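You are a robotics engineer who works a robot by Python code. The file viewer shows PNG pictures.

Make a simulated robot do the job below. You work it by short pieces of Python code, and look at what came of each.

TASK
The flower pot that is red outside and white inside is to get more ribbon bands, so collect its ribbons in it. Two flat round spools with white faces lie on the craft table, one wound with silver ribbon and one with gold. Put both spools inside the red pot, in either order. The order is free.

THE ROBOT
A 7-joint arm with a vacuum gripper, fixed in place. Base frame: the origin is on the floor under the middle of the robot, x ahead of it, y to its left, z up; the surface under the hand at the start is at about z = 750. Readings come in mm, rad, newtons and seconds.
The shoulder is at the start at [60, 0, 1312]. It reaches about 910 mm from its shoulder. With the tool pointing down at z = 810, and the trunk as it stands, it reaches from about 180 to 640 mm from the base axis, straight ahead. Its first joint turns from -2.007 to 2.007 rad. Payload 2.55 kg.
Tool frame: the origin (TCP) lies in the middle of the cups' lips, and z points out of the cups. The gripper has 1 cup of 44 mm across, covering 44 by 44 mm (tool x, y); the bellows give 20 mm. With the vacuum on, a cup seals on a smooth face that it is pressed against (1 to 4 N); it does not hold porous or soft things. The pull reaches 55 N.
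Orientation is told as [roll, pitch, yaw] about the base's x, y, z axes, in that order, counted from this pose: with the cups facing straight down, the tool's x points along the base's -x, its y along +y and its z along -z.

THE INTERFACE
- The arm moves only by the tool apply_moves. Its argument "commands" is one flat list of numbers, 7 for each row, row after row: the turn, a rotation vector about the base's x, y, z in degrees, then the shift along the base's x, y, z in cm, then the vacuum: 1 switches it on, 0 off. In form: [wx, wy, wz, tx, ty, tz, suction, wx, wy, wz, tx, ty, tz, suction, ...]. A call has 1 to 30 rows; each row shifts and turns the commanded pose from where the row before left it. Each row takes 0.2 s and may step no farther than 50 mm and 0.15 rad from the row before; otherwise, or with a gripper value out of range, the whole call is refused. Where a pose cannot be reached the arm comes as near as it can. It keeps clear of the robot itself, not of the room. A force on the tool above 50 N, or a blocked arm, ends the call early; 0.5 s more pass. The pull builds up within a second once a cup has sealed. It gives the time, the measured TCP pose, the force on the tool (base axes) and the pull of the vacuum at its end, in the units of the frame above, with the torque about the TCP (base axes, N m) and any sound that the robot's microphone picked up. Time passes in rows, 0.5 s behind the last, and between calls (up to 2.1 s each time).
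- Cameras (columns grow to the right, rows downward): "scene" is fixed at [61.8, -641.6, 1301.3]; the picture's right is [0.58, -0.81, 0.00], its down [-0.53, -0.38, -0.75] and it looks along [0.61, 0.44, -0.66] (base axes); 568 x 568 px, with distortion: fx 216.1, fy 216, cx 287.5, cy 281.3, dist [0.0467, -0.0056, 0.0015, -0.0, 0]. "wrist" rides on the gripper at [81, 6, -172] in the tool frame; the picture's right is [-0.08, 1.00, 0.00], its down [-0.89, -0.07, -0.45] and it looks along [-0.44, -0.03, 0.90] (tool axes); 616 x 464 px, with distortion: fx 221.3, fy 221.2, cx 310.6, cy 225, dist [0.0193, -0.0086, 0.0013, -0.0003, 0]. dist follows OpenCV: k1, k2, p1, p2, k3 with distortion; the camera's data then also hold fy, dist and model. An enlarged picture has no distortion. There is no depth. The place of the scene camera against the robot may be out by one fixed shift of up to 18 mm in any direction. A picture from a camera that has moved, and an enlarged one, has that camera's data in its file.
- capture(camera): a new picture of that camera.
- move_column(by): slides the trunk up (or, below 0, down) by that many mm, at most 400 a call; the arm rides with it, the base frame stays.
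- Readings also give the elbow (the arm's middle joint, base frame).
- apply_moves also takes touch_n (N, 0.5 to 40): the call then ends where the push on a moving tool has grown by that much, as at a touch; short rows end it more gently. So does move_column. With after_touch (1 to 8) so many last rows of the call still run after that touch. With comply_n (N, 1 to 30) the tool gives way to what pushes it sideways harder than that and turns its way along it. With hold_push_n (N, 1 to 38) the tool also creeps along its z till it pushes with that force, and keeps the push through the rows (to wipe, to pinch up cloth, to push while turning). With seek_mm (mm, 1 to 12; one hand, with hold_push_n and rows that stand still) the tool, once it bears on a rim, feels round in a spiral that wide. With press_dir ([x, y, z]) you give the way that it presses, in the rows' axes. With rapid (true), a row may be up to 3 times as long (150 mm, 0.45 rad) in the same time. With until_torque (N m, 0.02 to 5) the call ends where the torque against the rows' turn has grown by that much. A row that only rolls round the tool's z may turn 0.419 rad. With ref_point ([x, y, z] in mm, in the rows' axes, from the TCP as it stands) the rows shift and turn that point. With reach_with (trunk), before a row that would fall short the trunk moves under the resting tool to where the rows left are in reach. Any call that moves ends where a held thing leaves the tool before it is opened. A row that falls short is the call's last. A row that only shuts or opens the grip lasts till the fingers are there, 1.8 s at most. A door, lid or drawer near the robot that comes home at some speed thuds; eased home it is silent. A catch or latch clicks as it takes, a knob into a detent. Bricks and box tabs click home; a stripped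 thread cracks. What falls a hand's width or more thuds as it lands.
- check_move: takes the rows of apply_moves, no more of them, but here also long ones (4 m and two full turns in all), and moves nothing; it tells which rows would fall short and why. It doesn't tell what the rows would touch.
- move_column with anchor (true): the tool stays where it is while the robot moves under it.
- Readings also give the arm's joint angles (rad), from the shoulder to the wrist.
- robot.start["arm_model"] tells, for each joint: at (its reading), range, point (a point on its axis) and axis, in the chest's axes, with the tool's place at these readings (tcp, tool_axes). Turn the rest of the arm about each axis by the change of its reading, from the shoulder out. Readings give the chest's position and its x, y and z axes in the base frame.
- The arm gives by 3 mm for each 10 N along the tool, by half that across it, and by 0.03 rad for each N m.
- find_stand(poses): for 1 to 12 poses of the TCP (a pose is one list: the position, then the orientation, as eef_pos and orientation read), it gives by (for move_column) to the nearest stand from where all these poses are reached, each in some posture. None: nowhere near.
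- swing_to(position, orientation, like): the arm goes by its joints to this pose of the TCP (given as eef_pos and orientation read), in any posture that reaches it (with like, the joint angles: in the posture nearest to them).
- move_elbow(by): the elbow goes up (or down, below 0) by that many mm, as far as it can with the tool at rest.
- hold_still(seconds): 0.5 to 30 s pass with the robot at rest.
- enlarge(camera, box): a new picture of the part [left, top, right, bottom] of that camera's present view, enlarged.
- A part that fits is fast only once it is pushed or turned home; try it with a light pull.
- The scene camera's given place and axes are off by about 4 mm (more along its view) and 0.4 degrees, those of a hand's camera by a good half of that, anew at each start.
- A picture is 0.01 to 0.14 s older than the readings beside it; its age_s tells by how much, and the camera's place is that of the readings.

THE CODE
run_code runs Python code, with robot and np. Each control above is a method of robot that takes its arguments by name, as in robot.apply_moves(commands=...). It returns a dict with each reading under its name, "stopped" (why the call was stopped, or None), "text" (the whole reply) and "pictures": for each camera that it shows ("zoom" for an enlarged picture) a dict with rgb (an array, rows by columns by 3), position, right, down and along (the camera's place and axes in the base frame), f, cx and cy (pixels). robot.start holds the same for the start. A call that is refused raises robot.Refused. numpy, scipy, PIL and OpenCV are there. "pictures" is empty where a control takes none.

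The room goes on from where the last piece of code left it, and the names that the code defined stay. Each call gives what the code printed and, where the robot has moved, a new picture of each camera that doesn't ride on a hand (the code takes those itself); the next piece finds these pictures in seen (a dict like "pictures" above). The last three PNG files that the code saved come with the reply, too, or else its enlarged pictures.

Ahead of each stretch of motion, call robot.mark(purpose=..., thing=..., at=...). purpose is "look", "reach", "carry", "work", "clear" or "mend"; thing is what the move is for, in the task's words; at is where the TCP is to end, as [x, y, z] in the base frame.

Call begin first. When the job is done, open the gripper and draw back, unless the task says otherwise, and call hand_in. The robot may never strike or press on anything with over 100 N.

Request:
begin()

```text
The code runs in /workdir/runs/start0.
clock: 0.0
eef_pos: [148.8, -410.5, 1102.8]
orientation: [-0.001, 0.001, 0.0]
contact_force: [-0.1, -1.3, 0.5]
wrist_torque: [0.02, 0.0, 0.02]
pull: 0.0
joint angles: [1.354, 0.433, 0.063, 1.864, 0.0, 0.782, -1.353]
elbow: [97.0, -168.7, 1577.4]
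trunk travel left (down, up): [-864.0, 126.0]
chest position: [-0.4, -1.0, 1312.1]
chest axes: [[1.0, 0.0, 0.0004], [0.0, 1.0, 0.0005], [-0.0004, -0.0005, 1.0]]
at 0 s; pictures: scene
```

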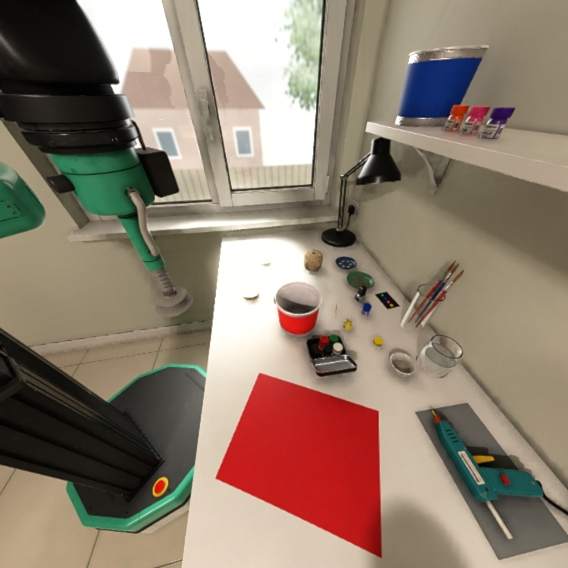

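```python
from PIL import Image
import cv2
print(robot.start.keys())
print(robot.start['arm_model'])
p=robot.start['pictures']['scene']; print({k:v for k,v in p.items() if k!='rgb'})
z=robot.enlarge(camera='scene',box=[225,230,345,350]); z1=z['pictures']['zoom']; print({k:v for k,v in z1.items() if k!='rgb'}, z1['rgb'].shape)
Image.fromarray(z1['rgb']).save('z1.png')
w=robot.capture(camera='wrist'); w0=w['pictures']['wrist']; print({k:v for k,v in w0.items() if k!='rgb'})
Image.fromarray(w0['rgb']).save('w0.png')
```

```text
dict_keys(['stopped', 'text', 'clock', 'eef_pos', 'orientation', 'contact_force', 'wrist_torque', 'pull', 'joint angles', 'elbow', 'trunk travel left (down, up)', 'chest position', 'chest axes', 'pictures', 'arm_model'])
{'at': [1.35368, 0.43267, 0.06266, 1.86366, -0.00017, 0.78243, -1.3535], 'range': [[-1.95477, 1.95477], [-0.31416, 2.70526], [-0.45379, 1.65806], [0.03491, 2.56563], [-2.86234, 2.86234], [-2.00713, 0.95993], [-3.00197, 3.00197]], 'point': [[60.4, 0.6, -99.8], [60.5, 0.7, 0.2], [74.7, -63.5, 142.6], [97.6, -167.0, 263.7], [118.4, -261.4, 217.2], [151.0, -409.6, 64.7], [150.9, -409.6, -5.3]], 'axis': [[-0.0004, -0.0005, -1.0], [0.9765, 0.2154, -0.0005], [0.9765, 0.2154, -0.0005], [0.9765, 0.2154, -0.0005], [0.1516, -0.6889, -0.7089], [0.9765, 0.2155, -0.0006], [-0.0005, -0.0006, -1.0]], 'slides': [False, False, False, False, False, False, False], 'tcp': [150.8, -409.7, -208.3], 'tool_axes': [[-1.0, 0.0001, 0.0005], [0.0001, 1.0, -0.0006], [-0.0005, -0.0006, -1.0]]}
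{'position': array([  61.8, -641.6, 1301.3]), 'right': array([ 0.5835, -0.8121,  0.    ]), 'down': array([-0.5341, -0.3837, -0.7533]), 'along': array([ 0.6118,  0.4396, -0.6577]), 'f': 216.1, 'cx': 287.5, 'cy': 281.3, 'fy': 216.0, 'dist': array([ 0.0467, -0.0056,  0.0015, -0.    ,  0.    ]), 'model': 'radial', 'age_s': 0.067}
{'position': array([  61.8, -641.6, 1301.3]), 'right': array([ 0.5835, -0.8121,  0.    ]), 'down': array([-0.5341, -0.3837, -0.7533]), 'along': array([ 0.6118,  0.4396, -0.6577]), 'f': 1026.1, 'cx': 295.8, 'cy': 243.5, 'age_s': 0.067} (568, 568, 3)
{'position': array([  67.7, -404.4, 1276.2]), 'right': array([7.79e-02, 9.97e-01, 3.00e-04]), 'down': array([ 0.8919, -0.0697,  0.4469]), 'along': array([ 0.4455, -0.0346, -0.8946]), 'f': 221.3, 'cx': 310.6, 'cy': 225.0, 'fy': 221.2, 'dist': array([ 0.0193, -0.0086,  0.0013, -0.0003,  0.    ]), 'model': 'radial', 'age_s': 0.054}
at 0 s; pictures: z1.png, w0.png
```

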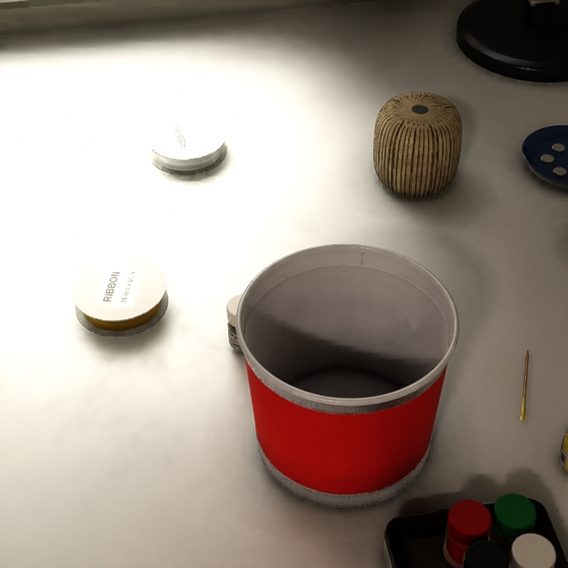

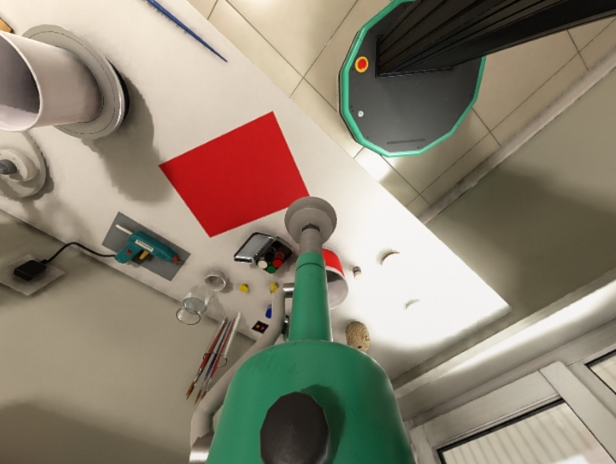

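```python
def Z(cam,box,name=None):
    z=robot.enlarge(camera=cam,box=box)['pictures']['zoom']
    if name: Image.fromarray(z['rgb']).save(name)
    print({k:v for k,v in z.items() if k!='rgb'}, z['rgb'].shape)
    return z
zg=Z('scene',[226,270,274,318],'zg.png')
zs=Z('scene',[241,237,289,285],'zs.png')
zw=Z('wrist',[315,230,445,328],'zw.png')
```

```text
{'position': array([  61.8, -641.6, 1301.3]), 'right': array([ 0.5835, -0.8121,  0.    ]), 'down': array([-0.5341, -0.3837, -0.7533]), 'along': array([ 0.6118,  0.4396, -0.6577]), 'f': 2562.1, 'cx': 727.2, 'cy': 133.7, 'age_s': 0.067} (568, 568, 3)
{'position': array([  61.8, -641.6, 1301.3]), 'right': array([ 0.5835, -0.8121,  0.    ]), 'down': array([-0.5341, -0.3837, -0.7533]), 'along': array([ 0.6118,  0.4396, -0.6577]), 'f': 2557.9, 'cx': 549.2, 'cy': 524.3, 'age_s': 0.067} (568, 568, 3)
{'position': array([  67.7, -404.4, 1276.2]), 'right': array([7.79e-02, 9.97e-01, 3.00e-04]), 'down': array([ 0.8919, -0.0697,  0.4469]), 'along': array([ 0.4455, -0.0346, -0.8946]), 'f': 1047.0, 'cx': -18.9, 'cy': -23.1, 'age_s': 0.054} (462, 616, 3)
at 0 s; pictures: zg.png, zs.png, zw.png
```

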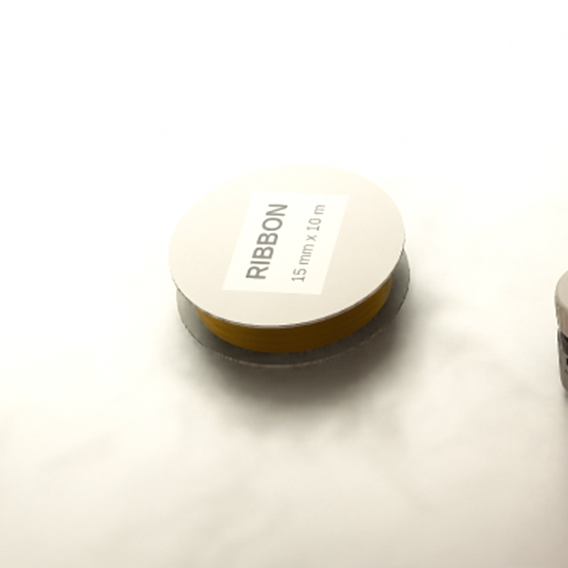

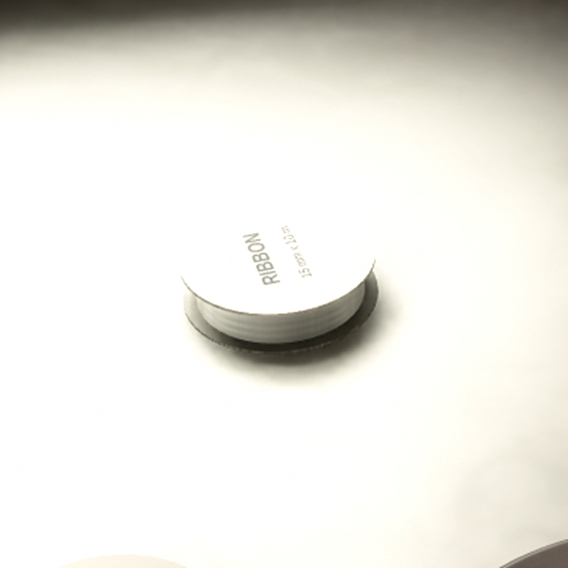

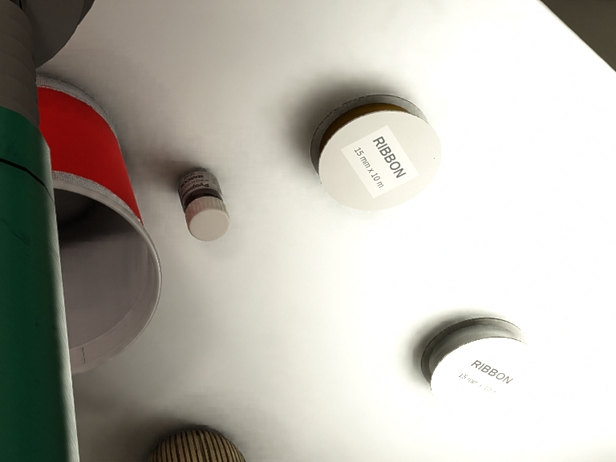

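```python
def ray(p,u,v):
    if 'dist' in p and p.get('dist') is not None:
        K=np.array([[p['f'],0,p['cx']],[0,p.get('fy',p['f']),p['cy']],[0,0,1]])
        x,y=cv2.undistortPoints(np.array([[[u,v]]],float),K,np.array(p['dist'],float))[0,0]
    else:
        x,y=(u-p['cx'])/p['f'],(v-p['cy'])/p['f']
    d=np.array(p['right'])*x+np.array(p['down'])*y+np.array(p['along'])
    return np.array(p['position'],float),d/np.linalg.norm(d)
def onz(p,u,v,z):
    o,d=ray(p,u,v); return o+d*(z-o[2])/d[2]
def tri(*obs):
    A=np.zeros((3,3));b=np.zeros(3);R=[]
    for p,u,v in obs:
        o,d=ray(p,u,v);M=np.eye(3)-np.outer(d,d);A+=M;b+=M@o;R.append((o,M))
    X=np.linalg.solve(A,b)
    return X.round(1),[round(float(np.linalg.norm(M@(X-o))),1) for o,M in R]
def proj(p,X):
    X=np.atleast_2d(X)-np.array(p['position'])
    c=np.stack([X@np.array(p['right']),X@np.array(p['down']),X@np.array(p['along'])],1)
    if 'dist' in p:
        K=np.array([[p['f'],0,p['cx']],[0,p.get('fy',p['f']),p['cy']],[0,0,1]])
        return cv2.projectPoints(c,np.zeros(3),np.zeros(3),K,np.array(p['dist'],float))[0][:,0]
    return np.stack([p['cx']+p['f']*c[:,0]/c[:,2],p['cy']+p['f']*c[:,1]/c[:,2]],1)
def circ(P):
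    P=np.array(P)[:,:2];A=np.c_[2*P,np.ones(len(P))];s=np.linalg.lstsq(A,(P**2).sum(1),rcond=None)[0]
    r=np.sqrt(s[2]+s[0]**2+s[1]**2);return s[:2].round(1),round(r,1),round(float(np.std(np.linalg.norm(P-s[:2],axis=1))),2)
# label corners of gold
print('gold label')
for a,b in [((222,290),(387,125)),((252,192),(419,174)),((350,197),(374,199)),((321,295),(341,150))]:
    print(tri((zg,*a),(zw,*b)))
print('silver text', tri((zs,262,259),(zw,492,372)))
s0=robot.start['pictures']['scene']
print('red sheet corners')
for a,b in [((259,373),(313,200)),((216,478),(274,111)),((382,557),(159,165)),((379,411),(211,237))]:
    print(tri((s0,*a),(w0,*b)), onz(s0,*a,750).round(0), onz(w0,*b,750).round(0))
rimS=[(237,320),(260,276),(300,252),(350,244),(400,256),(440,286),(459,330),(445,367),(400,395),(350,402),(300,392),(255,361)]
rimW=[(55,172),(100,186),(140,222),(161,275),(150,322),(115,354),(78,373)]
for z in (830,840,850,860,870,880):
    print(z,circ([onz(z1,*q,z) for q in rimS]),circ([onz(zw,*q,z) for q in rimW]))
gS=[(169,258),(190,205),(240,173),(300,163),(360,177),(395,205),(406,240),(385,284),(330,317),(270,326),(215,315),(180,288)]
gW=[(319,168),(335,130),(385,110),(425,122),(442,155),(425,190),(375,210),(335,198)]
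for z in (750,760,767,775): print(z,circ([onz(zg,*q,z) for q in gS]),circ([onz(zw,*q,z) for q in gW]))
zp=Z('scene',[265,272,335,342],'zp.png')
za=Z('scene',[200,200,420,420],'za.png')
zb=Z('wrist',[0,0,200,220],'zb.png')
```

```text
gold label
(array([ 425. , -198.4,  767.2]), [9.2, 9.2])
(array([ 459.7, -177.6,  770. ]), [9.1, 9.1])
(array([ 477.9, -201.6,  767.6]), [9.3, 9.3])
(array([ 441. , -223.5,  766.8]), [9.2, 9.2])
silver text (array([ 619.9, -116.3,  775.8]), [8.8, 8.8])
red sheet corners
(array([ 254.8, -414.6,  732.8]), [10.9, 10.9]) [ 238. -424.  750.] [ 260. -413.  750.]
(array([  49.5, -483.9,  728.6]), [5.7, 5.7]) [  44. -490.  750.] [  56. -481.  750.]
(array([ 142.5, -768.1,  743.2]), [4.8, 4.8]) [ 137. -767.  750.] [ 146. -764.  750.]
(array([ 344.9, -703.4,  738. ]), [5.5, 5.5]) [ 333. -702.  750.] [ 345. -698.  750.]
830 (array([ 461.1, -396.4]), np.float64(70.7), 0.86) (array([ 481.9, -413.8]), np.float64(77.6), 0.85)
840 (array([ 452.6, -401.6]), np.float64(69.2), 0.84) (array([ 472.6, -413.6]), np.float64(75.9), 0.84)
850 (array([ 444.1, -406.8]), np.float64(67.7), 0.83) (array([ 463.3, -413.4]), np.float64(74.1), 0.82)
860 (array([ 435.7, -412. ]), np.float64(66.2), 0.81) (array([ 454. , -413.2]), np.float64(72.4), 0.8)
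870 (array([ 427.2, -417.2]), np.float64(64.7), 0.79) (array([ 444.8, -413. ]), np.float64(70.7), 0.78)
880 (array([ 418.7, -422.4]), np.float64(63.2), 0.77) (array([ 435.5, -412.7]), np.float64(68.9), 0.76)
750 (array([ 452.8, -191.6]), np.float64(36.8), 0.46) (array([ 475.5, -189.6]), np.float64(37.7), 0.81)
760 (array([ 445.7, -199.8]), np.float64(36.1), 0.45) (array([ 467.8, -193.7]), np.float64(37.0), 0.79)
767 (array([ 440.7, -205.5]), np.float64(35.7), 0.45) (array([ 462.3, -196.5]), np.float64(36.5), 0.78)
775 (array([ 435.1, -212. ]), np.float64(35.1), 0.44) (array([ 456.1, -199.8]), np.float64(35.9), 0.77)
{'position': array([  61.8, -641.6, 1301.3]), 'right': array([ 0.5835, -0.8121,  0.    ]), 'down': array([-0.5341, -0.3837, -0.7533]), 'along': array([ 0.6118,  0.4396, -0.6577]), 'f': 1756.8, 'cx': 182.7, 'cy': 76.1, 'age_s': 0.067} (568, 568, 3)
{'position': array([  61.8, -641.6, 1301.3]), 'right': array([ 0.5835, -0.8121,  0.    ]), 'down': array([-0.5341, -0.3837, -0.7533]), 'along': array([ 0.6118,  0.4396, -0.6577]), 'f': 565.5, 'cx': 226.9, 'cy': 211.9, 'age_s': 0.067} (568, 568, 3)
{'position': array([  67.7, -404.4, 1276.2]), 'right': array([7.79e-02, 9.97e-01, 3.00e-04]), 'down': array([ 0.8919, -0.0697,  0.4469]), 'along': array([ 0.4455, -0.0346, -0.8946]), 'f': 449.6, 'cx': 665.3, 'cy': 472.1, 'age_s': 0.054} (462, 616, 3)
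at 0 s; pictures: zp.png, za.png, zb.png
```

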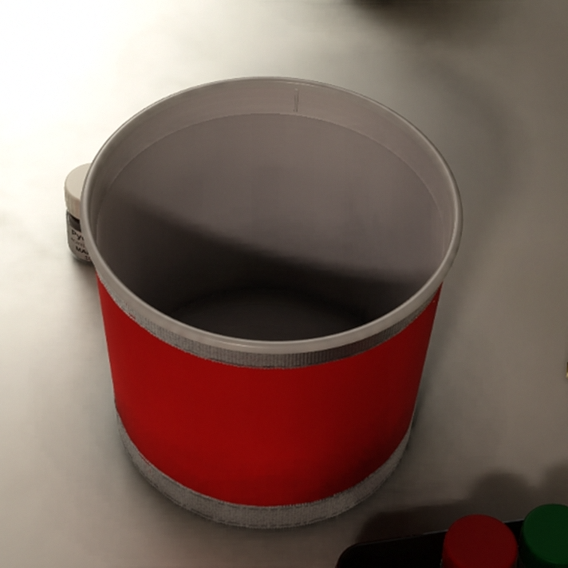

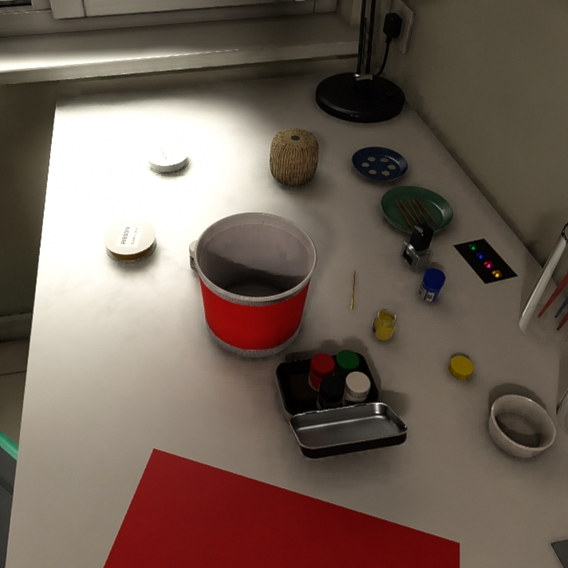

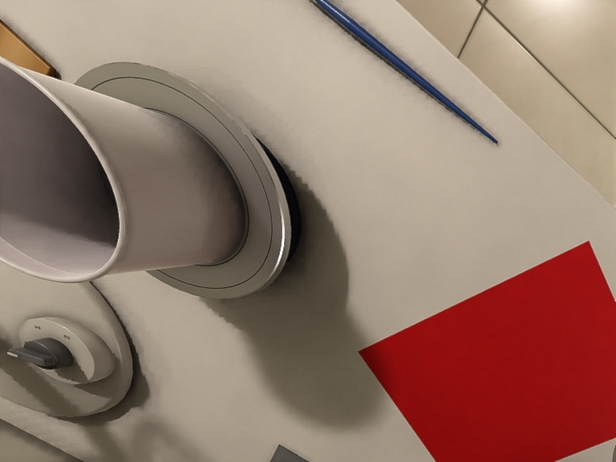

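```python
from scipy.optimize import least_squares
pairs=[((zg,222,290),(zw,387,125),767),((zg,252,192),(zw,419,174),767),((zg,350,197),(zw,374,199),767),((zg,321,295),(zw,341,150),767),
((s0,216,478),(w0,274,111),750),((s0,382,557),(w0,159,165),750),((s0,379,411),(w0,211,237),750),((zs,262,259),(zw,492,372),767),((s0,221,238),(w0,511,309),750)]
def sh(p,d):
    q=dict(p);q['position']=np.array(p['position'])+d;return q
def res(d): return np.concatenate([(onz(sh(a[0],d),a[1],a[2],z)-onz(*b,z))[:2] for a,b,z in pairs])
r=least_squares(res,[0,0,0]);D=r.x;print(D,res(D).round(1))
rimP=[(82,205),(110,135),(170,93),(260,76),(350,90),(420,135),(462,215),(440,279),(380,324),(280,346),(190,331),(120,283)]
for z in (850,860,865,870,880): print(z,circ([onz(sh(zp,D),*q,z) for q in rimP]))
botP=[(120,442),(145,483),(200,516),(260,529),(320,521),(375,490),(408,443)]
print('bottom',circ([onz(sh(zp,D),*q,750) for q in botP]))
sS=[(181,272),(195,294),(225,308),(265,315),(310,309),(350,291),(374,264)]
print('silver',circ([onz(sh(zs,D),*q,767) for q in sS]),circ([onz(zw,*q,767) for q in [(431,388),(437,366),(460,346),(490,337),(520,341)]]))
S=sh(s0,D)
print('lamp base',onz(S,338,237,765),'twine',onz(S,313,268,750),'jar',onz(zw,200,185,750))
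print('table corners',onz(S,221,238,750),onz(S,183,567,750),onz(S,352,230,750),onz(S,567,505,750))
for z in (1050,1100,1150,1200): print(z,'lamphead',onz(S,378,170,z).round(0),'shelf',onz(S,367,125,z).round(0),onz(S,567,165,z).round(0))
print(robot.find_stand(poses=[[462,-196,762,0,0,0],[640,-105,762,0,0,0],[450,-408,770,0,0,0],[450,-408,930,0,0,0]])['text'])
zgr=Z('scene',[30,120,240,330],'zgr.png')
zl=Z('scene',[300,100,460,260],'zl.png')
```

```text
[15.1364071   2.48837083  8.68370229] [-1.3  0.5 -1.3  1.1 -1.9 -0.2 -1.3  0.3  3.6 -4.4  6.7 -2.3  7.5 -3.
 -2.4  1.3 -9.6  6.6]
850 (array([ 467.5, -398.5]), np.float64(69.4), 0.6)
860 (array([ 459. , -403.7]), np.float64(67.9), 0.59)
865 (array([ 454.8, -406.3]), np.float64(67.2), 0.58)
870 (array([ 450.5, -408.9]), np.float64(66.4), 0.57)
880 (array([ 442. , -414.2]), np.float64(64.9), 0.56)
bottom (array([ 455.7, -405.8]), np.float64(59.9), 0.3)
silver (array([ 645.2, -107.9]), np.float64(35.8), 0.32) (array([ 647. , -109.5]), np.float64(36.1), 0.13)
lamp base [1004.03260666 -283.14177369  765.        ] twine [ 730.50333022 -302.51847026  750.        ] jar [ 485.06127828 -299.9107679   750.        ]
table corners [672.72494797 204.883669   750.        ] [ -33.27025745 -521.74696966  750.        ] [1140.63687006 -301.36933498  750.        ] [  402.31965185 -1004.31704893   750.        ]
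1050 lamphead [1136. -356. 1050.] shelf [2566.  232. 1050.] [1588. -974. 1050.]
1100 lamphead [ 932. -411. 1100.] shelf [2087.   64. 1100.] [1297. -910. 1100.]
1150 lamphead [ 728. -465. 1150.] shelf [1609. -103. 1150.] [1007. -845. 1150.]
1200 lamphead [ 525. -519. 1200.] shelf [1130. -271. 1200.] [ 716. -781. 1200.]
by: None
{'position': array([  61.8, -641.6, 1301.3]), 'right': array([ 0.5835, -0.8121,  0.    ]), 'down': array([-0.5341, -0.3837, -0.7533]), 'along': array([ 0.6118,  0.4396, -0.6577]), 'f': 594.7, 'cx': 684.8, 'cy': 434.6, 'age_s': 0.067} (568, 568, 3)
{'position': array([  61.8, -641.6, 1301.3]), 'right': array([ 0.5835, -0.8121,  0.    ]), 'down': array([-0.5341, -0.3837, -0.7533]), 'along': array([ 0.6118,  0.4396, -0.6577]), 'f': 786.7, 'cx': -44.3, 'cy': 644.2, 'age_s': 0.067} (568, 568, 3)
at 0 s; pictures: scene, zgr.png, zl.png
```

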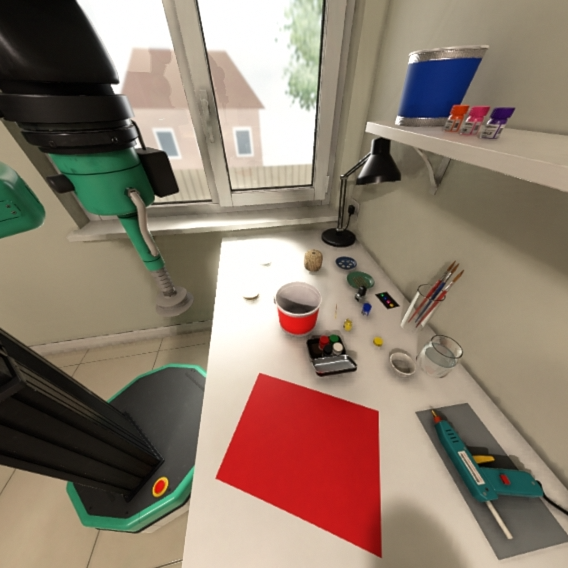

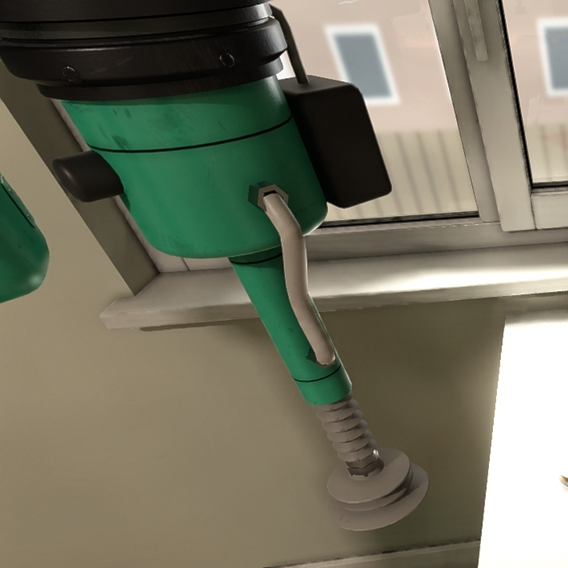

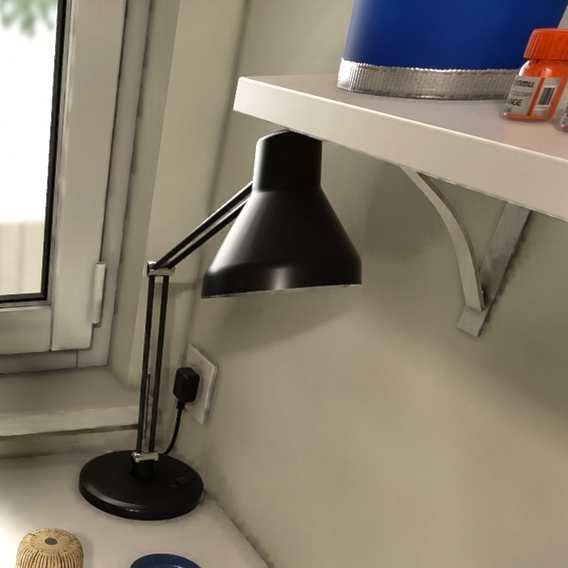

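```python
for P in [[462,-196,762],[646,-109,762],[455,-406,770],[455,-406,930]]:
    print(P,[robot.find_stand(poses=[P+[0,0,y]])['text'] for y in (0,0.6,1.2,-0.6)])
a=np.array([1140.6,-301.4,750]);b=np.array([402.3,-1004.3,750]);t=(a-b)/np.linalg.norm(a-b);n=np.array([-t[1],t[0],0]);print(t,n)
def onwall(p,u,v,off=0):
    o,d=ray(p,u,v);return o+d*((a-o)@n+off)/(d@n)
ZL=sh(zl,D)
print('bracket top',onwall(ZL,520,208),'bottom',onwall(ZL,470,330))
zb_=onwall(ZL,520,208)[2]
for z in (zb_,zb_+20,zb_+40):
    q=onz(ZL,235,108,z); q2=onz(ZL,567,220,z); print(z,q,(q-a)@n,q2,(q2-a)@n)
print('pot from wall',(np.array([455,-406,750])-a)@n)
G=sh(zgr,D)
T0=np.array(robot.start['eef_pos'])
print(proj(G,[T0+[0,0,h] for h in (0,20,50,100,120,140,160,200)]))
```

```text
[462, -196, 762] ['by: -100.0', 'by: -100.0', 'by: -100.0', 'by: -100.0']
[646, -109, 762] ['by: None', 'by: None', 'by: None', 'by: None']
[455, -406, 770] ['by: -200.0', 'by: -200.0', 'by: -200.0', 'by: -200.0']
[455, -406, 930] ['by: 0.0', 'by: 0.0', 'by: 0.0', 'by: 0.0']
[0.7242569  0.68953024 0.        ] [-0.68953024  0.7242569   0.        ]
bracket top [ 827.37507151 -599.60642318 1174.19658268] bottom [ 826.2863885  -600.64290603 1088.36622481]
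1174.1965826831686 [1190.40916992 -250.56499574 1174.19658268] 2.472673777228077 [ 807.51252187 -630.76513258 1174.19658268] -8.871081663231351
1194.1965826831686 [1026.40646245 -307.79378659 1194.19658268] 74.10915286202756 [ 699.90642243 -631.99448285 1194.19658268] 64.43621207218834
1214.1965826831686 [ 862.40375497 -365.02257745 1214.19658268] 145.745631946827 [ 592.30032299 -633.22383312 1214.19658268] 137.74350580760816
pot from wall 396.9846583438752
[[380.33460312 498.0907588 ]
 [365.36704365 467.72691036]
 [339.93675937 416.1379189 ]
 [287.17854979 309.11029809]
 [261.26083469 256.53248307]
 [231.72880048 196.62250158]
 [197.7697345  127.73164902]
 [111.88651395 -46.49482371]]
at 0 s; pictures: scene
```

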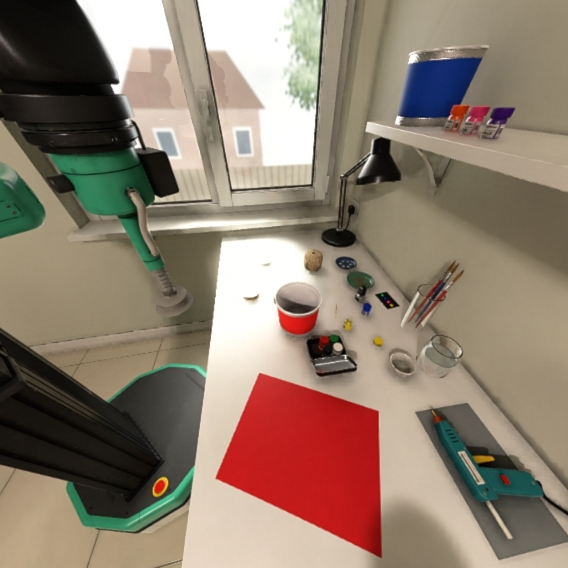

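```python
from scipy.spatial.transform import Rotation as Rot
am=robot.start['arm_model'];q0=np.array(am['at']);rng=np.array(am['range']);PT=np.array(am['point']);AX=np.array(am['axis']);AX/=np.linalg.norm(AX,axis=1)[:,None]
def fk(q):
    R=np.eye(3);t=np.zeros(3);pts=[]
    for i in range(7):
        pts.append(R@PT[i]+t)
        Ri=Rot.from_rotvec(AX[i]*(q[i]-q0[i])).as_matrix();ti=PT[i]-Ri@PT[i]
        t=R@ti+t;R=R@Ri
    return R@np.array(am['tcp'])+t,R,np.array(pts)
def ik(P,Rt,chz,qi=None):
    f=lambda q:np.r_[fk(q)[0]+[-0.4,-1,chz]-P,300*Rot.from_matrix(fk(q)[1]@Rt.T).as_rotvec()]
    r=least_squares(f,np.clip(q0 if qi is None else qi,rng[:,0]+.011,rng[:,1]-.011),bounds=(rng[:,0]+.01,rng[:,1]-.01));return r.x,np.linalg.norm(r.fun)
def lean(P,deg):
    d=np.array([P[0]-60,P[1],0.]);d/=np.linalg.norm(d)
    return Rot.from_rotvec(np.cross([0,0,-1],d)*np.radians(deg)).as_matrix()
for by in (0,-50,-100,-150,-200,-250):
    print(by,'silver',[round(ik(np.array([646,-109,760]),lean([646,-109],dg),1312+by)[1],1) for dg in (0,2,3,4,5,6)],
      'pot',[round(ik(np.array([455,-406,z]),np.eye(3),1312+by)[1],1) for z in (765,800,850,900,930)],
      'gold',[round(ik(np.array([462,-196,z]),np.eye(3),1312+by)[1],1) for z in (760,850,930)])
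print(robot.check_move(commands=[0,0,0,(646-148.8)/10,(-109+410.5)/10,(762-1102.8)/10,0])['text'])
print(robot.check_move(commands=[0,0,0,(462-148.8)/10,(-196+410.5)/10,(762-1102.8)/10,0])['text'])
print(robot.check_move(commands=[0,0,0,(455-148.8)/10,(-406+410.5)/10,(770-1102.8)/10,0])['text'])
```

```text
0 silver [np.float64(17.4), np.float64(10.7), np.float64(7.4), np.float64(4.2), np.float64(0.9), np.float64(0.0)] pot [np.float64(0.0), np.float64(0.0), np.float64(0.0), np.float64(0.0), np.float64(0.0)] gold [np.float64(0.0), np.float64(0.0), np.float64(0.0)]
-50 silver [np.float64(5.8), np.float64(0.0), np.float64(0.0), np.float64(0.0), np.float64(0.0), np.float64(0.0)] pot [np.float64(0.0), np.float64(0.0), np.float64(0.0), np.float64(0.0), np.float64(0.0)] gold [np.float64(0.0), np.float64(0.0), np.float64(0.0)]
-100 silver [np.float64(0.8), np.float64(0.0), np.float64(0.0), np.float64(0.0), np.float64(0.0), np.float64(0.0)] pot [np.float64(0.0), np.float64(0.0), np.float64(0.0), np.float64(0.0), np.float64(2.6)] gold [np.float64(0.0), np.float64(0.0), np.float64(0.0)]
-150 silver [np.float64(0.8), np.float64(0.0), np.float64(0.0), np.float64(0.0), np.float64(0.0), np.float64(0.0)] pot [np.float64(0.0), np.float64(0.0), np.float64(0.0), np.float64(7.4), np.float64(15.5)] gold [np.float64(0.0), np.float64(0.0), np.float64(0.0)]
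-200 silver [np.float64(4.9), np.float64(0.0), np.float64(0.0), np.float64(0.0), np.float64(0.0), np.float64(0.0)] pot [np.float64(0.0), np.float64(0.0), np.float64(7.4), np.float64(21.4), np.float64(31.0)] gold [np.float64(0.0), np.float64(0.0), np.float64(0.0)]
-250 silver [np.float64(12.6), np.float64(3.6), np.float64(0.0), np.float64(0.0), np.float64(0.0), np.float64(0.0)] pot [np.float64(0.0), np.float64(7.4), np.float64(21.4), np.float64(37.8), np.float64(48.8)] gold [np.float64(0.0), np.float64(0.0), np.float64(12.6)]
would fall short: row 1 (row 1: joint 6 at its end (1 is at the shoulder); short by 29.0 mm and 0.0 rad; the last pose is in reach with the trunk moved by -100.0 mm; with reach_with the robot looks for a place from which the rows are in reach)
every row is in reach
every row is in reach
at 0 s; pictures: scene
```

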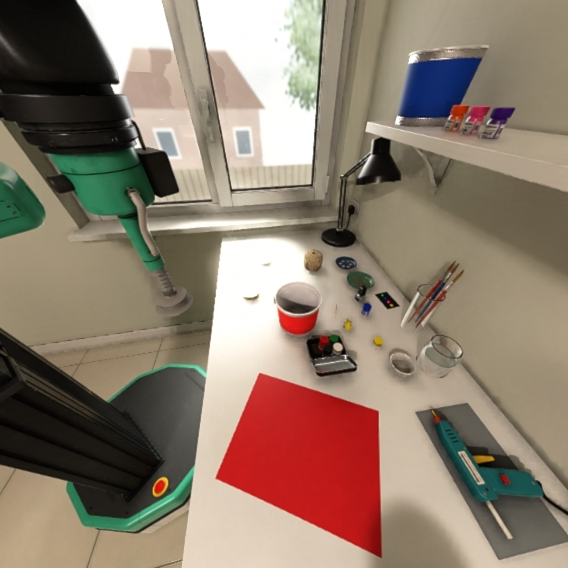

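```python
from scipy.interpolate import BSpline
last=robot.start
def show(r):
    global last; last=r; print(r['text']); return r
def rows(ctrl,n,suck,rot=(0,0,0),start=None):
    C=np.array([last['eef_pos'] if start is None else start]+list(ctrl),float);k=min(len(C)-1,2)
    kn=np.r_[[0]*k,np.linspace(0,1,len(C)-k+1),[1]*k];P=BSpline(kn,C,k)(np.linspace(0,1,600))
    L=np.r_[0,np.cumsum(np.linalg.norm(np.diff(P,axis=0),axis=1))]
    s=(1-np.cos(np.pi*np.linspace(0,1,n+1)))/2
    Q=np.stack([np.interp(s*L[-1],L,P[:,i]) for i in range(3)],1)
    out=np.c_[np.outer(np.diff(s),rot),np.diff(Q,axis=0)/10,np.full(n,suck)]
    assert np.linalg.norm(out[:,3:6],axis=1).max()<4.95
    return [float(x) for x in out.ravel()],Q
robot.mark(purpose='reach',thing='spool with gold ribbon',at=[462,-196,767])
show(robot.move_column(by=-85))
c,Q=rows([[462,-196,900],[462,-196,830]],15,0)
print(robot.check_move(commands=c)['text'])
show(robot.apply_moves(commands=c))
w1=robot.capture(camera='wrist')['pictures']['wrist'];Image.fromarray(w1['rgb']).save('w1.png')
print(proj(w1,[[462,-196,767],[646,-109,767],[455,-406,865]]))
w1g=Z('wrist',[240,140,380,245],'w1g.png')
```

```text
clock: 1.6
eef_pos: [149.8, -411.0, 1018.8]
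orientation: [-0.001, 0.001, 0.0]
contact_force: [-0.5, -0.4, 0.3]
wrist_torque: [-0.02, 0.02, -0.02]
pull: 0.0
joint angles: [1.354, 0.429, 0.065, 1.862, 0.0, 0.785, -1.354]
elbow: [96.2, -167.0, 1489.1]
trunk travel left (down, up): [-779.0, 211.0]
chest position: [0.8, 0.3, 1227.5]
chest axes: [[1.0, 0.0, 0.0004], [0.0, 1.0, 0.0004], [-0.0004, -0.0004, 1.0]]
every row is in reach
clock: 5.7
eef_pos: [462.6, -194.4, 829.2]
orientation: [-0.001, 0.001, 0.0]
contact_force: [-0.4, -0.1, 0.6]
wrist_torque: [0.0, -0.02, -0.01]
pull: 0.0
joint angles: [0.452, 0.86, 0.222, 1.6, 0.002, 0.459, -0.454]
elbow: [306.5, -120.2, 1372.4]
joints allow a turn about the tool's z of: [3.491, -2.443]
trunk travel left (down, up): [-779.0, 211.0]
chest position: [1.9, 0.3, 1227.1]
chest axes: [[1.0, 0.0, -0.0011], [0.0, 1.0, -0.0002], [0.0011, 0.0002, 1.0]]
[[310.03467283 195.31971279]
 [379.56670156 310.54654033]
 [ 21.55356872 252.20182254]]
{'position': array([ 382.1, -189.1, 1002. ]), 'right': array([7.970e-02, 9.968e-01, 5.000e-04]), 'down': array([ 0.8922, -0.0716,  0.446 ]), 'along': array([ 0.4446, -0.0352, -0.8951]), 'f': 973.9, 'cx': 310.3, 'cy': 373.7, 'age_s': 0.029} (462, 616, 3)
at 6 s; pictures: scene, w1.png, w1g.png
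```

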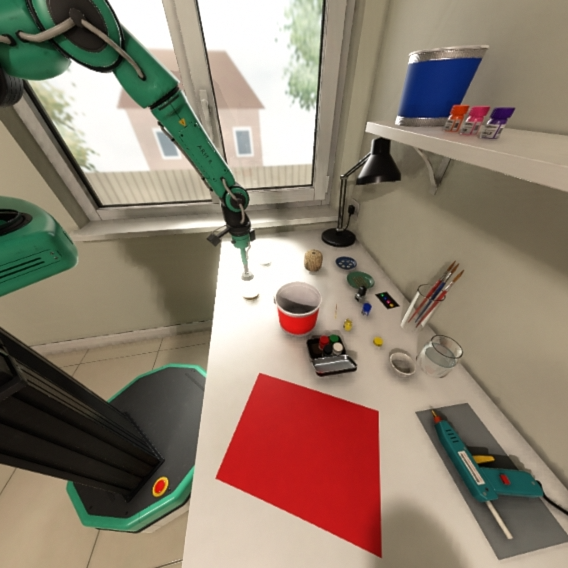

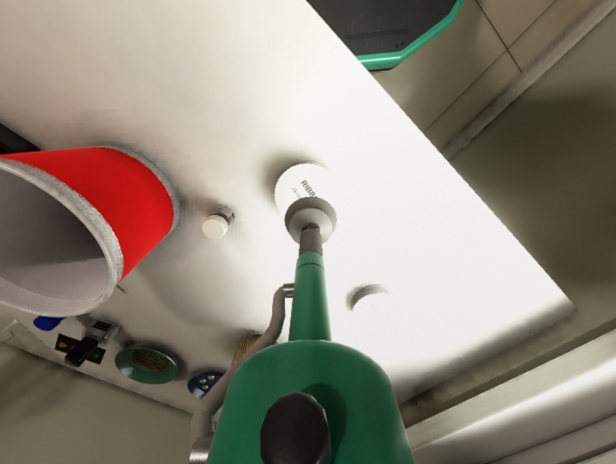

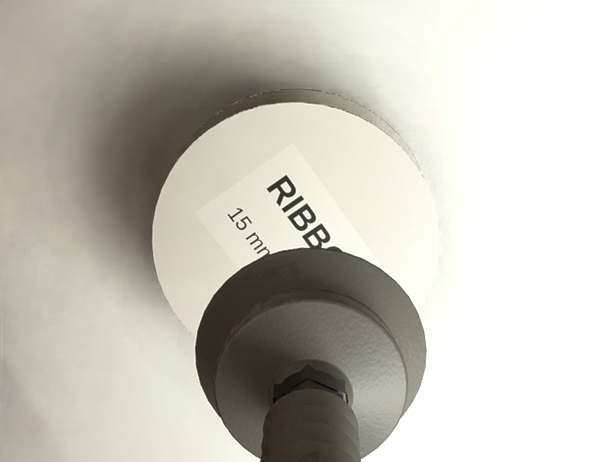

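```python
print(tri((w1g,294,144),(zw,387,125)),tri((w1g,195,212),(zw,341,150)))
gP=[(152,240),(160,192),(190,145),(235,113),(295,102),(350,113),(400,147),(162,290),(185,329)]
for z in (760,767,775): print(z,circ([onz(w1g,*q,z) for q in gP]),circ([onz(zw,*q,z) for q in gW]))
w1s=Z('wrist',[330,270,410,330],'w1s.png')
w1p=Z('wrist',[0,130,250,330],'w1p.png')
s1=Z('scene',[220,255,280,315],'s1.png')
print(proj(sh(s1,D),last['eef_pos']),proj(w1g,last['eef_pos']))
```

```text
(array([ 435.5, -196.5,  769.3]), [1.0, 1.0]) (array([ 449.9, -222.2,  771.1]), [0.8, 0.8])
760 (array([ 465.6, -199.7]), np.float64(37.5), 0.17) (array([ 467.8, -193.7]), np.float64(37.0), 0.79)
767 (array([ 463.2, -199.3]), np.float64(36.4), 0.17) (array([ 462.3, -196.5]), np.float64(36.5), 0.78)
775 (array([ 460.5, -199. ]), np.float64(35.2), 0.16) (array([ 456.1, -199.8]), np.float64(35.9), 0.77)
{'position': array([ 382.1, -189.1, 1002. ]), 'right': array([7.970e-02, 9.968e-01, 5.000e-04]), 'down': array([ 0.8922, -0.0716,  0.446 ]), 'along': array([ 0.4446, -0.0352, -0.8951]), 'f': 1709.6, 'cx': -149.0, 'cy': -345.6, 'age_s': 0.029} (462, 616, 3)
{'position': array([ 382.1, -189.1, 1002. ]), 'right': array([7.970e-02, 9.968e-01, 5.000e-04]), 'down': array([ 0.8922, -0.0716,  0.446 ]), 'along': array([ 0.4446, -0.0352, -0.8951]), 'f': 511.6, 'cx': 735.9, 'cy': 220.7, 'age_s': 0.029} (462, 616, 3)
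{'position': array([  61.8, -641.6, 1301.3]), 'right': array([ 0.5835, -0.8121,  0.    ]), 'down': array([-0.5341, -0.3837, -0.7533]), 'along': array([ 0.6118,  0.4396, -0.6577]), 'f': 2047.0, 'cx': 637.7, 'cy': 249.4, 'age_s': 0.042} (568, 568, 3)
[[265.03024853 209.85276273]] [[315.64538658 348.83673183]]
at 6 s; pictures: w1s.png, w1p.png, s1.png
```

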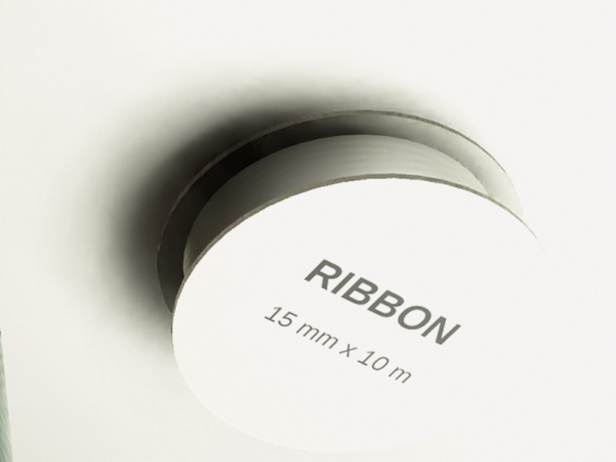

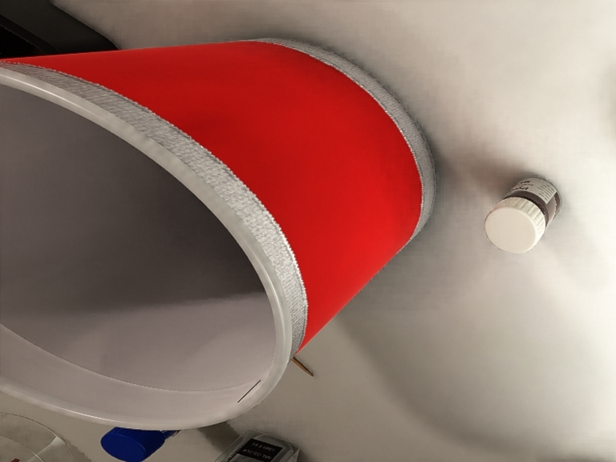

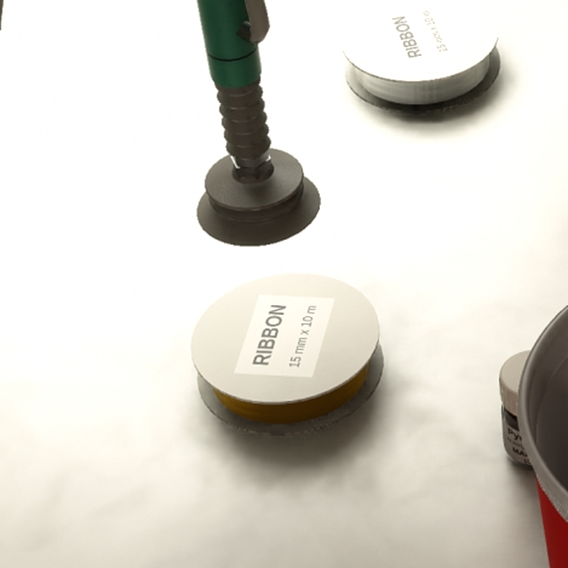

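```python
sP=[(172,335),(184,282),(230,225),(300,188),(380,176),(450,184),(510,213),(538,243),(190,390),(240,432),(320,453)]
for z in (767,770,773): print(z,circ([onz(w1s,*q,z) for q in sP]))
rP=[(0,78),(60,96),(120,129),(180,173),(235,229),(273,287),(283,340),(266,388),(220,419),(150,427),(70,415),(0,388)]
for z in (860,865,870,875): print(z,circ([onz(w1p,*q,z) for q in rP]))
print(circ([onz(w1p,*q,751) for q in [(270,38),(320,48),(370,76),(410,116),(432,155),(436,190),(425,225)]]))
robot.mark(purpose='reach',thing='spool with gold ribbon',at=[462,-198,768])
c,Q=rows([[462.2,-198.2,805],[462.2,-198.2,783]],5,0)
show(robot.apply_moves(commands=c))
show(robot.apply_moves(commands=[0,0,0,0,0,-0.35,1]*8,touch_n=3))
```

```text
767 (array([ 648.1, -112.7]), np.float64(36.4), 0.31)
770 (array([ 644.7, -113.7]), np.float64(35.9), 0.31)
773 (array([ 641.3, -114.7]), np.float64(35.5), 0.31)
860 (array([ 455.7, -418.5]), np.float64(69.0), 0.42)
865 (array([ 453.1, -410.5]), np.float64(66.6), 0.4)
870 (array([ 450.5, -402.4]), np.float64(64.1), 0.39)
875 (array([ 447.9, -394.3]), np.float64(61.7), 0.37)
(array([ 454.4, -412.2]), np.float64(59.5), 0.37)
clock: 7.0
eef_pos: [462.6, -200.1, 784.4]
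orientation: [-0.001, 0.003, 0.0]
contact_force: [1.0, 0.1, 0.5]
wrist_torque: [0.04, 0.05, -0.02]
pull: 0.0
joint angles: [0.461, 0.983, 0.241, 1.513, 0.002, 0.407, -0.463]
elbow: [320.3, -126.8, 1333.4]
joints allow a turn about the tool's z of: [3.491, -2.443]
trunk travel left (down, up): [-779.0, 211.0]
chest position: [2.0, 0.3, 1227.1]
chest axes: [[1.0, 0.0, -0.0012], [0.0, 1.0, -0.0001], [0.0012, 0.0001, 1.0]]
clock: 9.4
eef_pos: [457.8, -198.1, 752.3]
orientation: [0.002, 0.008, -0.001]
contact_force: [-1.1, 2.2, -13.1]
wrist_torque: [0.01, 0.04, -0.01]
pull: 54.9
joint angles: [0.461, 1.073, 0.25, 1.447, 0.0, 0.379, -0.461]
elbow: [327.8, -132.8, 1305.2]
joints allow a turn about the tool's z of: [3.491, -2.443]
trunk travel left (down, up): [-779.0, 211.0]
chest position: [-0.0, 0.2, 1226.8]
chest axes: [[1.0, 0.0001, 0.0007], [-0.0001, 1.0, -0.0012], [-0.0007, 0.0012, 1.0]]
stopped in row 8: the force on the tool changed by as much as was asked; the commanded pose now lies on the row's line, as far along as the tool got
at 9 s; pictures: scene
```

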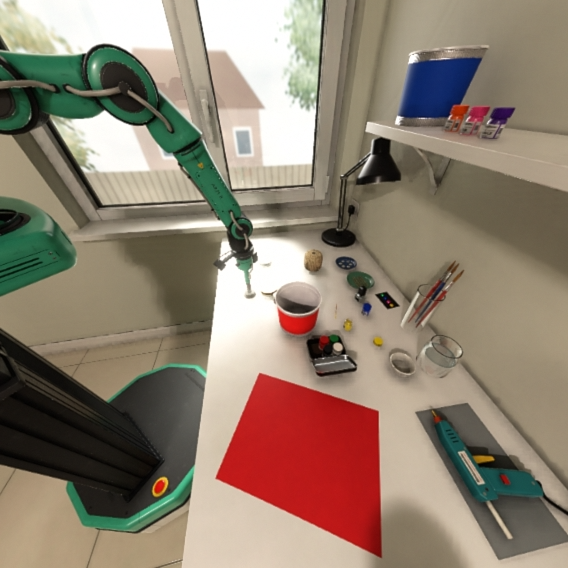

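```python
s2=Z('scene',[225,250,305,330],'s2.png')
w2=robot.capture(camera='wrist')['pictures']['wrist'];Image.fromarray(w2['rgb']).save('w2.png')
w2z=Z('wrist',[140,160,380,340],'w2z.png')
```

```text
{'position': array([  61.8, -641.6, 1301.3]), 'right': array([ 0.5835, -0.8121,  0.    ]), 'down': array([-0.5341, -0.3837, -0.7533]), 'along': array([ 0.6118,  0.4396, -0.6577]), 'f': 1537.2, 'cx': 443.1, 'cy': 222.7, 'age_s': 0.084} (568, 568, 3)
{'position': array([ 377.6, -190.7,  923.2]), 'right': array([0.0782, 0.997 , 0.0011]), 'down': array([ 0.895 , -0.0707,  0.4406]), 'along': array([ 0.4393, -0.0335, -0.8978]), 'f': 570.6, 'cx': 436.6, 'cy': 167.5, 'age_s': 0.038} (462, 616, 3)
at 9 s; pictures: s2.png, w2.png, w2z.png
```

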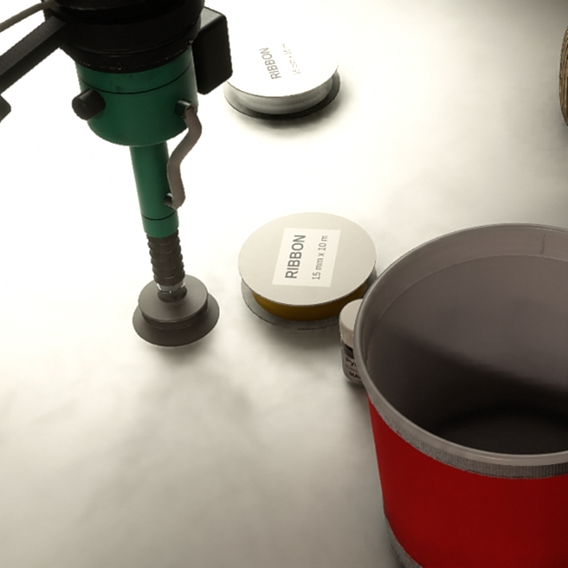

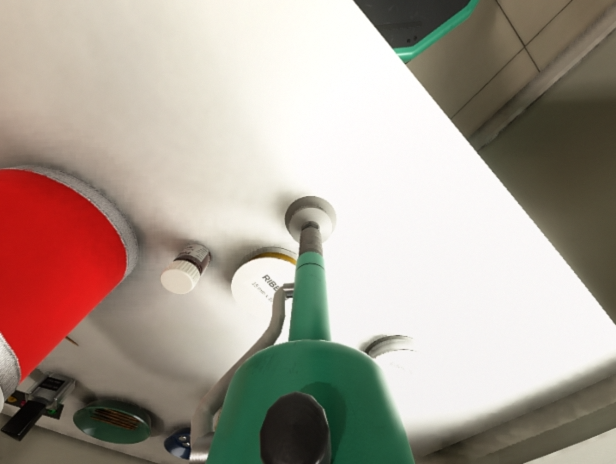

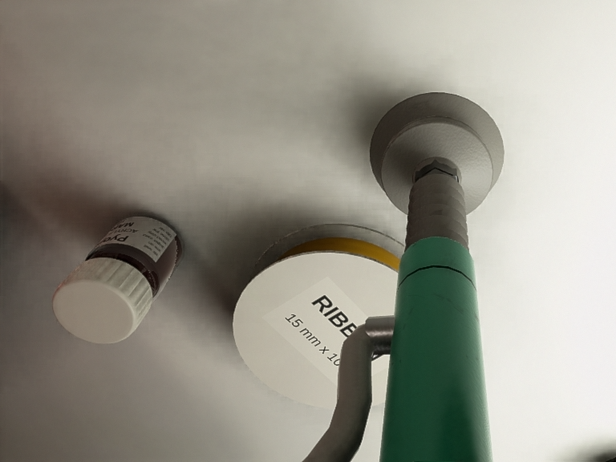

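```python
g2=[(233,322),(243,290),(272,264),(320,252),(365,258),(397,272),(242,357),(270,387),(305,404)]
print('gold',circ([onz(w2z,*q,769) for q in g2]))
g2s=[(238,260),(255,228),(305,212),(355,223),(376,255),(357,289),(305,305),(258,293)]
print('gold scene',circ([onz(sh(s2,D),*q,769) for q in g2s]),'before',circ([onz(sh(zg,D),*q,769) for q in gS]))
print('jar lid',tri((w2z,96,312),(w1p,510,230),(zw,208,225)))
print('silver',onz(sh(s2,D),280,97,769),onz(sh(zs,D),278,315,769))
print('pot',circ([onz(w2,*q,751) for q in [(30,166),(70,176),(105,197),(130,226),(138,255),(132,272)]]))
```

```text
gold (array([ 516.4, -237.1]), np.float64(35.8), 0.17)
gold scene (array([ 516.8, -235.5]), np.float64(36.1), 0.39) before (array([ 460.6, -197.5]), np.float64(36.1), 0.45)
jar lid (array([ 484.3, -302.7,  788.4]), [0.9, 1.1, 0.3])
silver [ 615.61752698 -133.48532368  769.        ] [ 615.72022074 -133.49026087  769.        ]
pot (array([ 454.5, -411.5]), np.float64(59.6), 0.2)
at 9 s; pictures: none, as the robot has not moved
```

```python
robot.mark(purpose='mend',thing='spool with gold ribbon',at=[516,-236,790])
r=show(robot.apply_moves(commands=[0,0,0,0,0,0,0]*2))
if r['pull']<1:
    p=np.array(last['eef_pos'])
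    c,Q=rows([[p[0],p[1],812],[514.5,-235.8,815],[514.5,-235.8,790]],10,0)
    show(robot.apply_moves(commands=c))
    w3=Z('wrist',[240,150,380,255],'w3.png')
    s3=Z('scene',[240,255,300,315],'s3.png')
```

```text
clock: 10.4
eef_pos: [462.1, -200.3, 757.6]
orientation: [0.0, 0.001, -0.001]
contact_force: [-0.1, 0.1, -0.1]
mean force: [-0.43, 1.07, -6.84]
wrist_torque: [-0.02, 0.04, -0.01]
pull: 0.1
joint angles: [0.461, 1.056, 0.248, 1.456, -0.002, 0.38, -0.459]
elbow: [327.5, -133.1, 1309.1]
joints allow a turn about the tool's z of: [3.491, -2.443]
trunk travel left (down, up): [-779.0, 211.0]
chest position: [0.1, 0.1, 1227.5]
chest axes: [[1.0, 0.0, -0.0011], [0.0, 1.0, -0.0001], [0.0011, 0.0001, 1.0]]
clock: 12.7
eef_pos: [513.7, -234.9, 788.5]
orientation: [0.0, 0.002, -0.003]
contact_force: [0.4, 0.0, -0.4]
wrist_torque: [0.0, 0.03, -0.04]
pull: 0.1
joint angles: [0.478, 1.134, 0.15, 1.255, 0.0, 0.604, -0.476]
elbow: [329.0, -137.0, 1303.4]
joints allow a turn about the tool's z of: [3.491, -2.443]
trunk travel left (down, up): [-779.0, 211.0]
chest position: [0.4, -0.0, 1227.4]
chest axes: [[1.0, 0.0, -0.0014], [0.0, 1.0, 0.0], [0.0014, 0.0, 1.0]]
{'position': array([ 432.7, -228.3,  962.3]), 'right': array([ 8.050e-02,  9.968e-01, -2.000e-04]), 'down': array([ 0.8942, -0.0721,  0.4419]), 'along': array([ 0.4404, -0.0357, -0.8971]), 'f': 973.9, 'cx': 310.3, 'cy': 329.8, 'age_s': 0.027} (462, 616, 3)
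{'position': array([  61.8, -641.6, 1301.3]), 'right': array([ 0.5835, -0.8121,  0.    ]), 'down': array([-0.5341, -0.3837, -0.7533]), 'along': array([ 0.6118,  0.4396, -0.6577]), 'f': 2047.0, 'cx': 449.0, 'cy': 249.4, 'age_s': 0.04} (568, 568, 3)
at 13 s; pictures: scene, w3.png, s3.png
```

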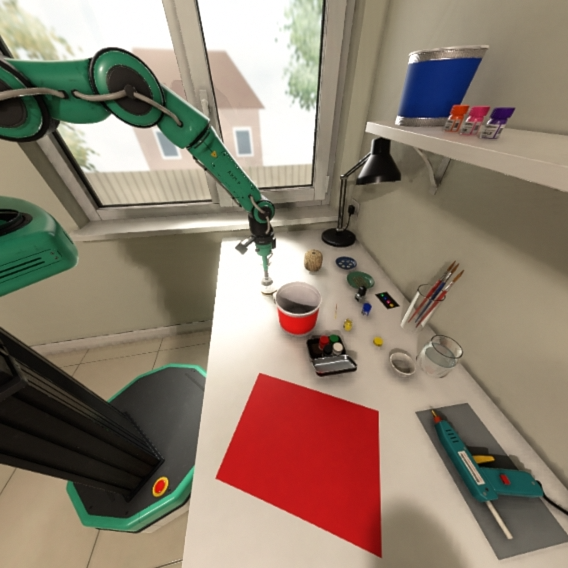

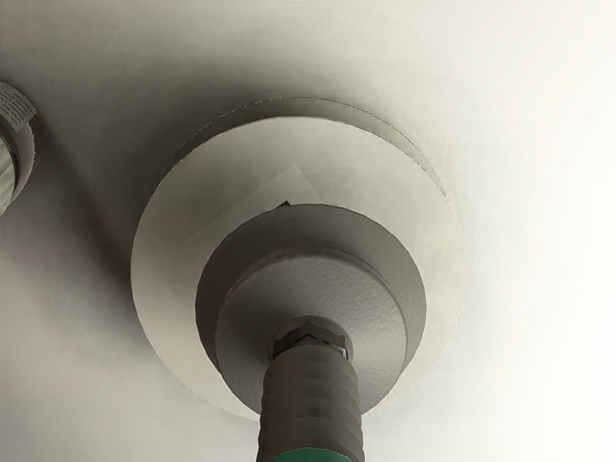

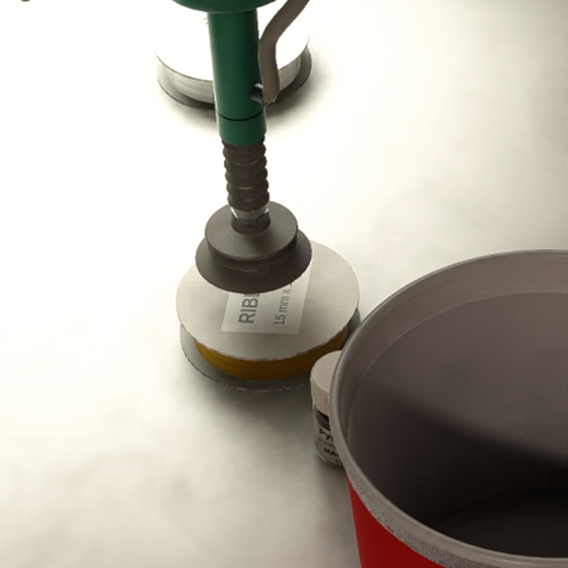

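```python
cg=circ([onz(w3,*q,769) for q in [(131,275),(145,208),(200,144),(295,116),(380,139),(440,191),(465,275),(155,350),(200,398),(445,350)]]);print(cg)
robot.mark(purpose='reach',thing='spool with gold ribbon',at=[516,-236,766])
d=(cg[0]+[0,1]-np.array(last['eef_pos'][:2]))/10
print(d)
show(robot.apply_moves(commands=[0,0,0,d[0]/3,d[1]/3,-0.45,1]*3+[0,0,0,0,0,-0.25,1]*5,touch_n=3))
s4=Z('scene',[240,255,300,315],'s4.png')
w4=Z('wrist',[240,160,380,265],'w4.png')
```

```text
(array([ 516.3, -237.7]), np.float64(36.2), 0.24)
[ 0.26 -0.18]
clock: 15.0
eef_pos: [515.3, -236.1, 768.2]
orientation: [0.0, -0.001, -0.003]
contact_force: [0.2, 1.1, 0.1]
wrist_torque: [0.03, -0.01, -0.03]
pull: 54.9
joint angles: [0.478, 1.213, 0.143, 1.183, 0.0, 0.604, -0.478]
elbow: [333.1, -145.0, 1280.6]
joints allow a turn about the tool's z of: [3.491, -2.443]
trunk travel left (down, up): [-779.0, 211.0]
chest position: [-3.5, 2.5, 1227.0]
chest axes: [[1.0, 0.0, 0.0024], [0.0, 1.0, -0.0017], [-0.0024, 0.0017, 1.0]]
stopped in row 8: the force on the tool changed by as much as was asked; the commanded pose now lies on the row's line, as far along as the tool got
{'position': array([  61.8, -641.6, 1301.3]), 'right': array([ 0.5835, -0.8121,  0.    ]), 'down': array([-0.5341, -0.3837, -0.7533]), 'along': array([ 0.6118,  0.4396, -0.6577]), 'f': 2047.0, 'cx': 449.0, 'cy': 249.4, 'age_s': 0.099} (568, 568, 3)
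{'position': array([ 434.4, -229.2,  941. ]), 'right': array([ 0.0792,  0.9969, -0.001 ]), 'down': array([ 0.8923, -0.0704,  0.4459]), 'along': array([ 0.4444, -0.0362, -0.8951]), 'f': 973.9, 'cx': 310.3, 'cy': 285.8, 'age_s': 0.053} (462, 616, 3)
at 15 s; pictures: scene, s4.png, w4.png
```

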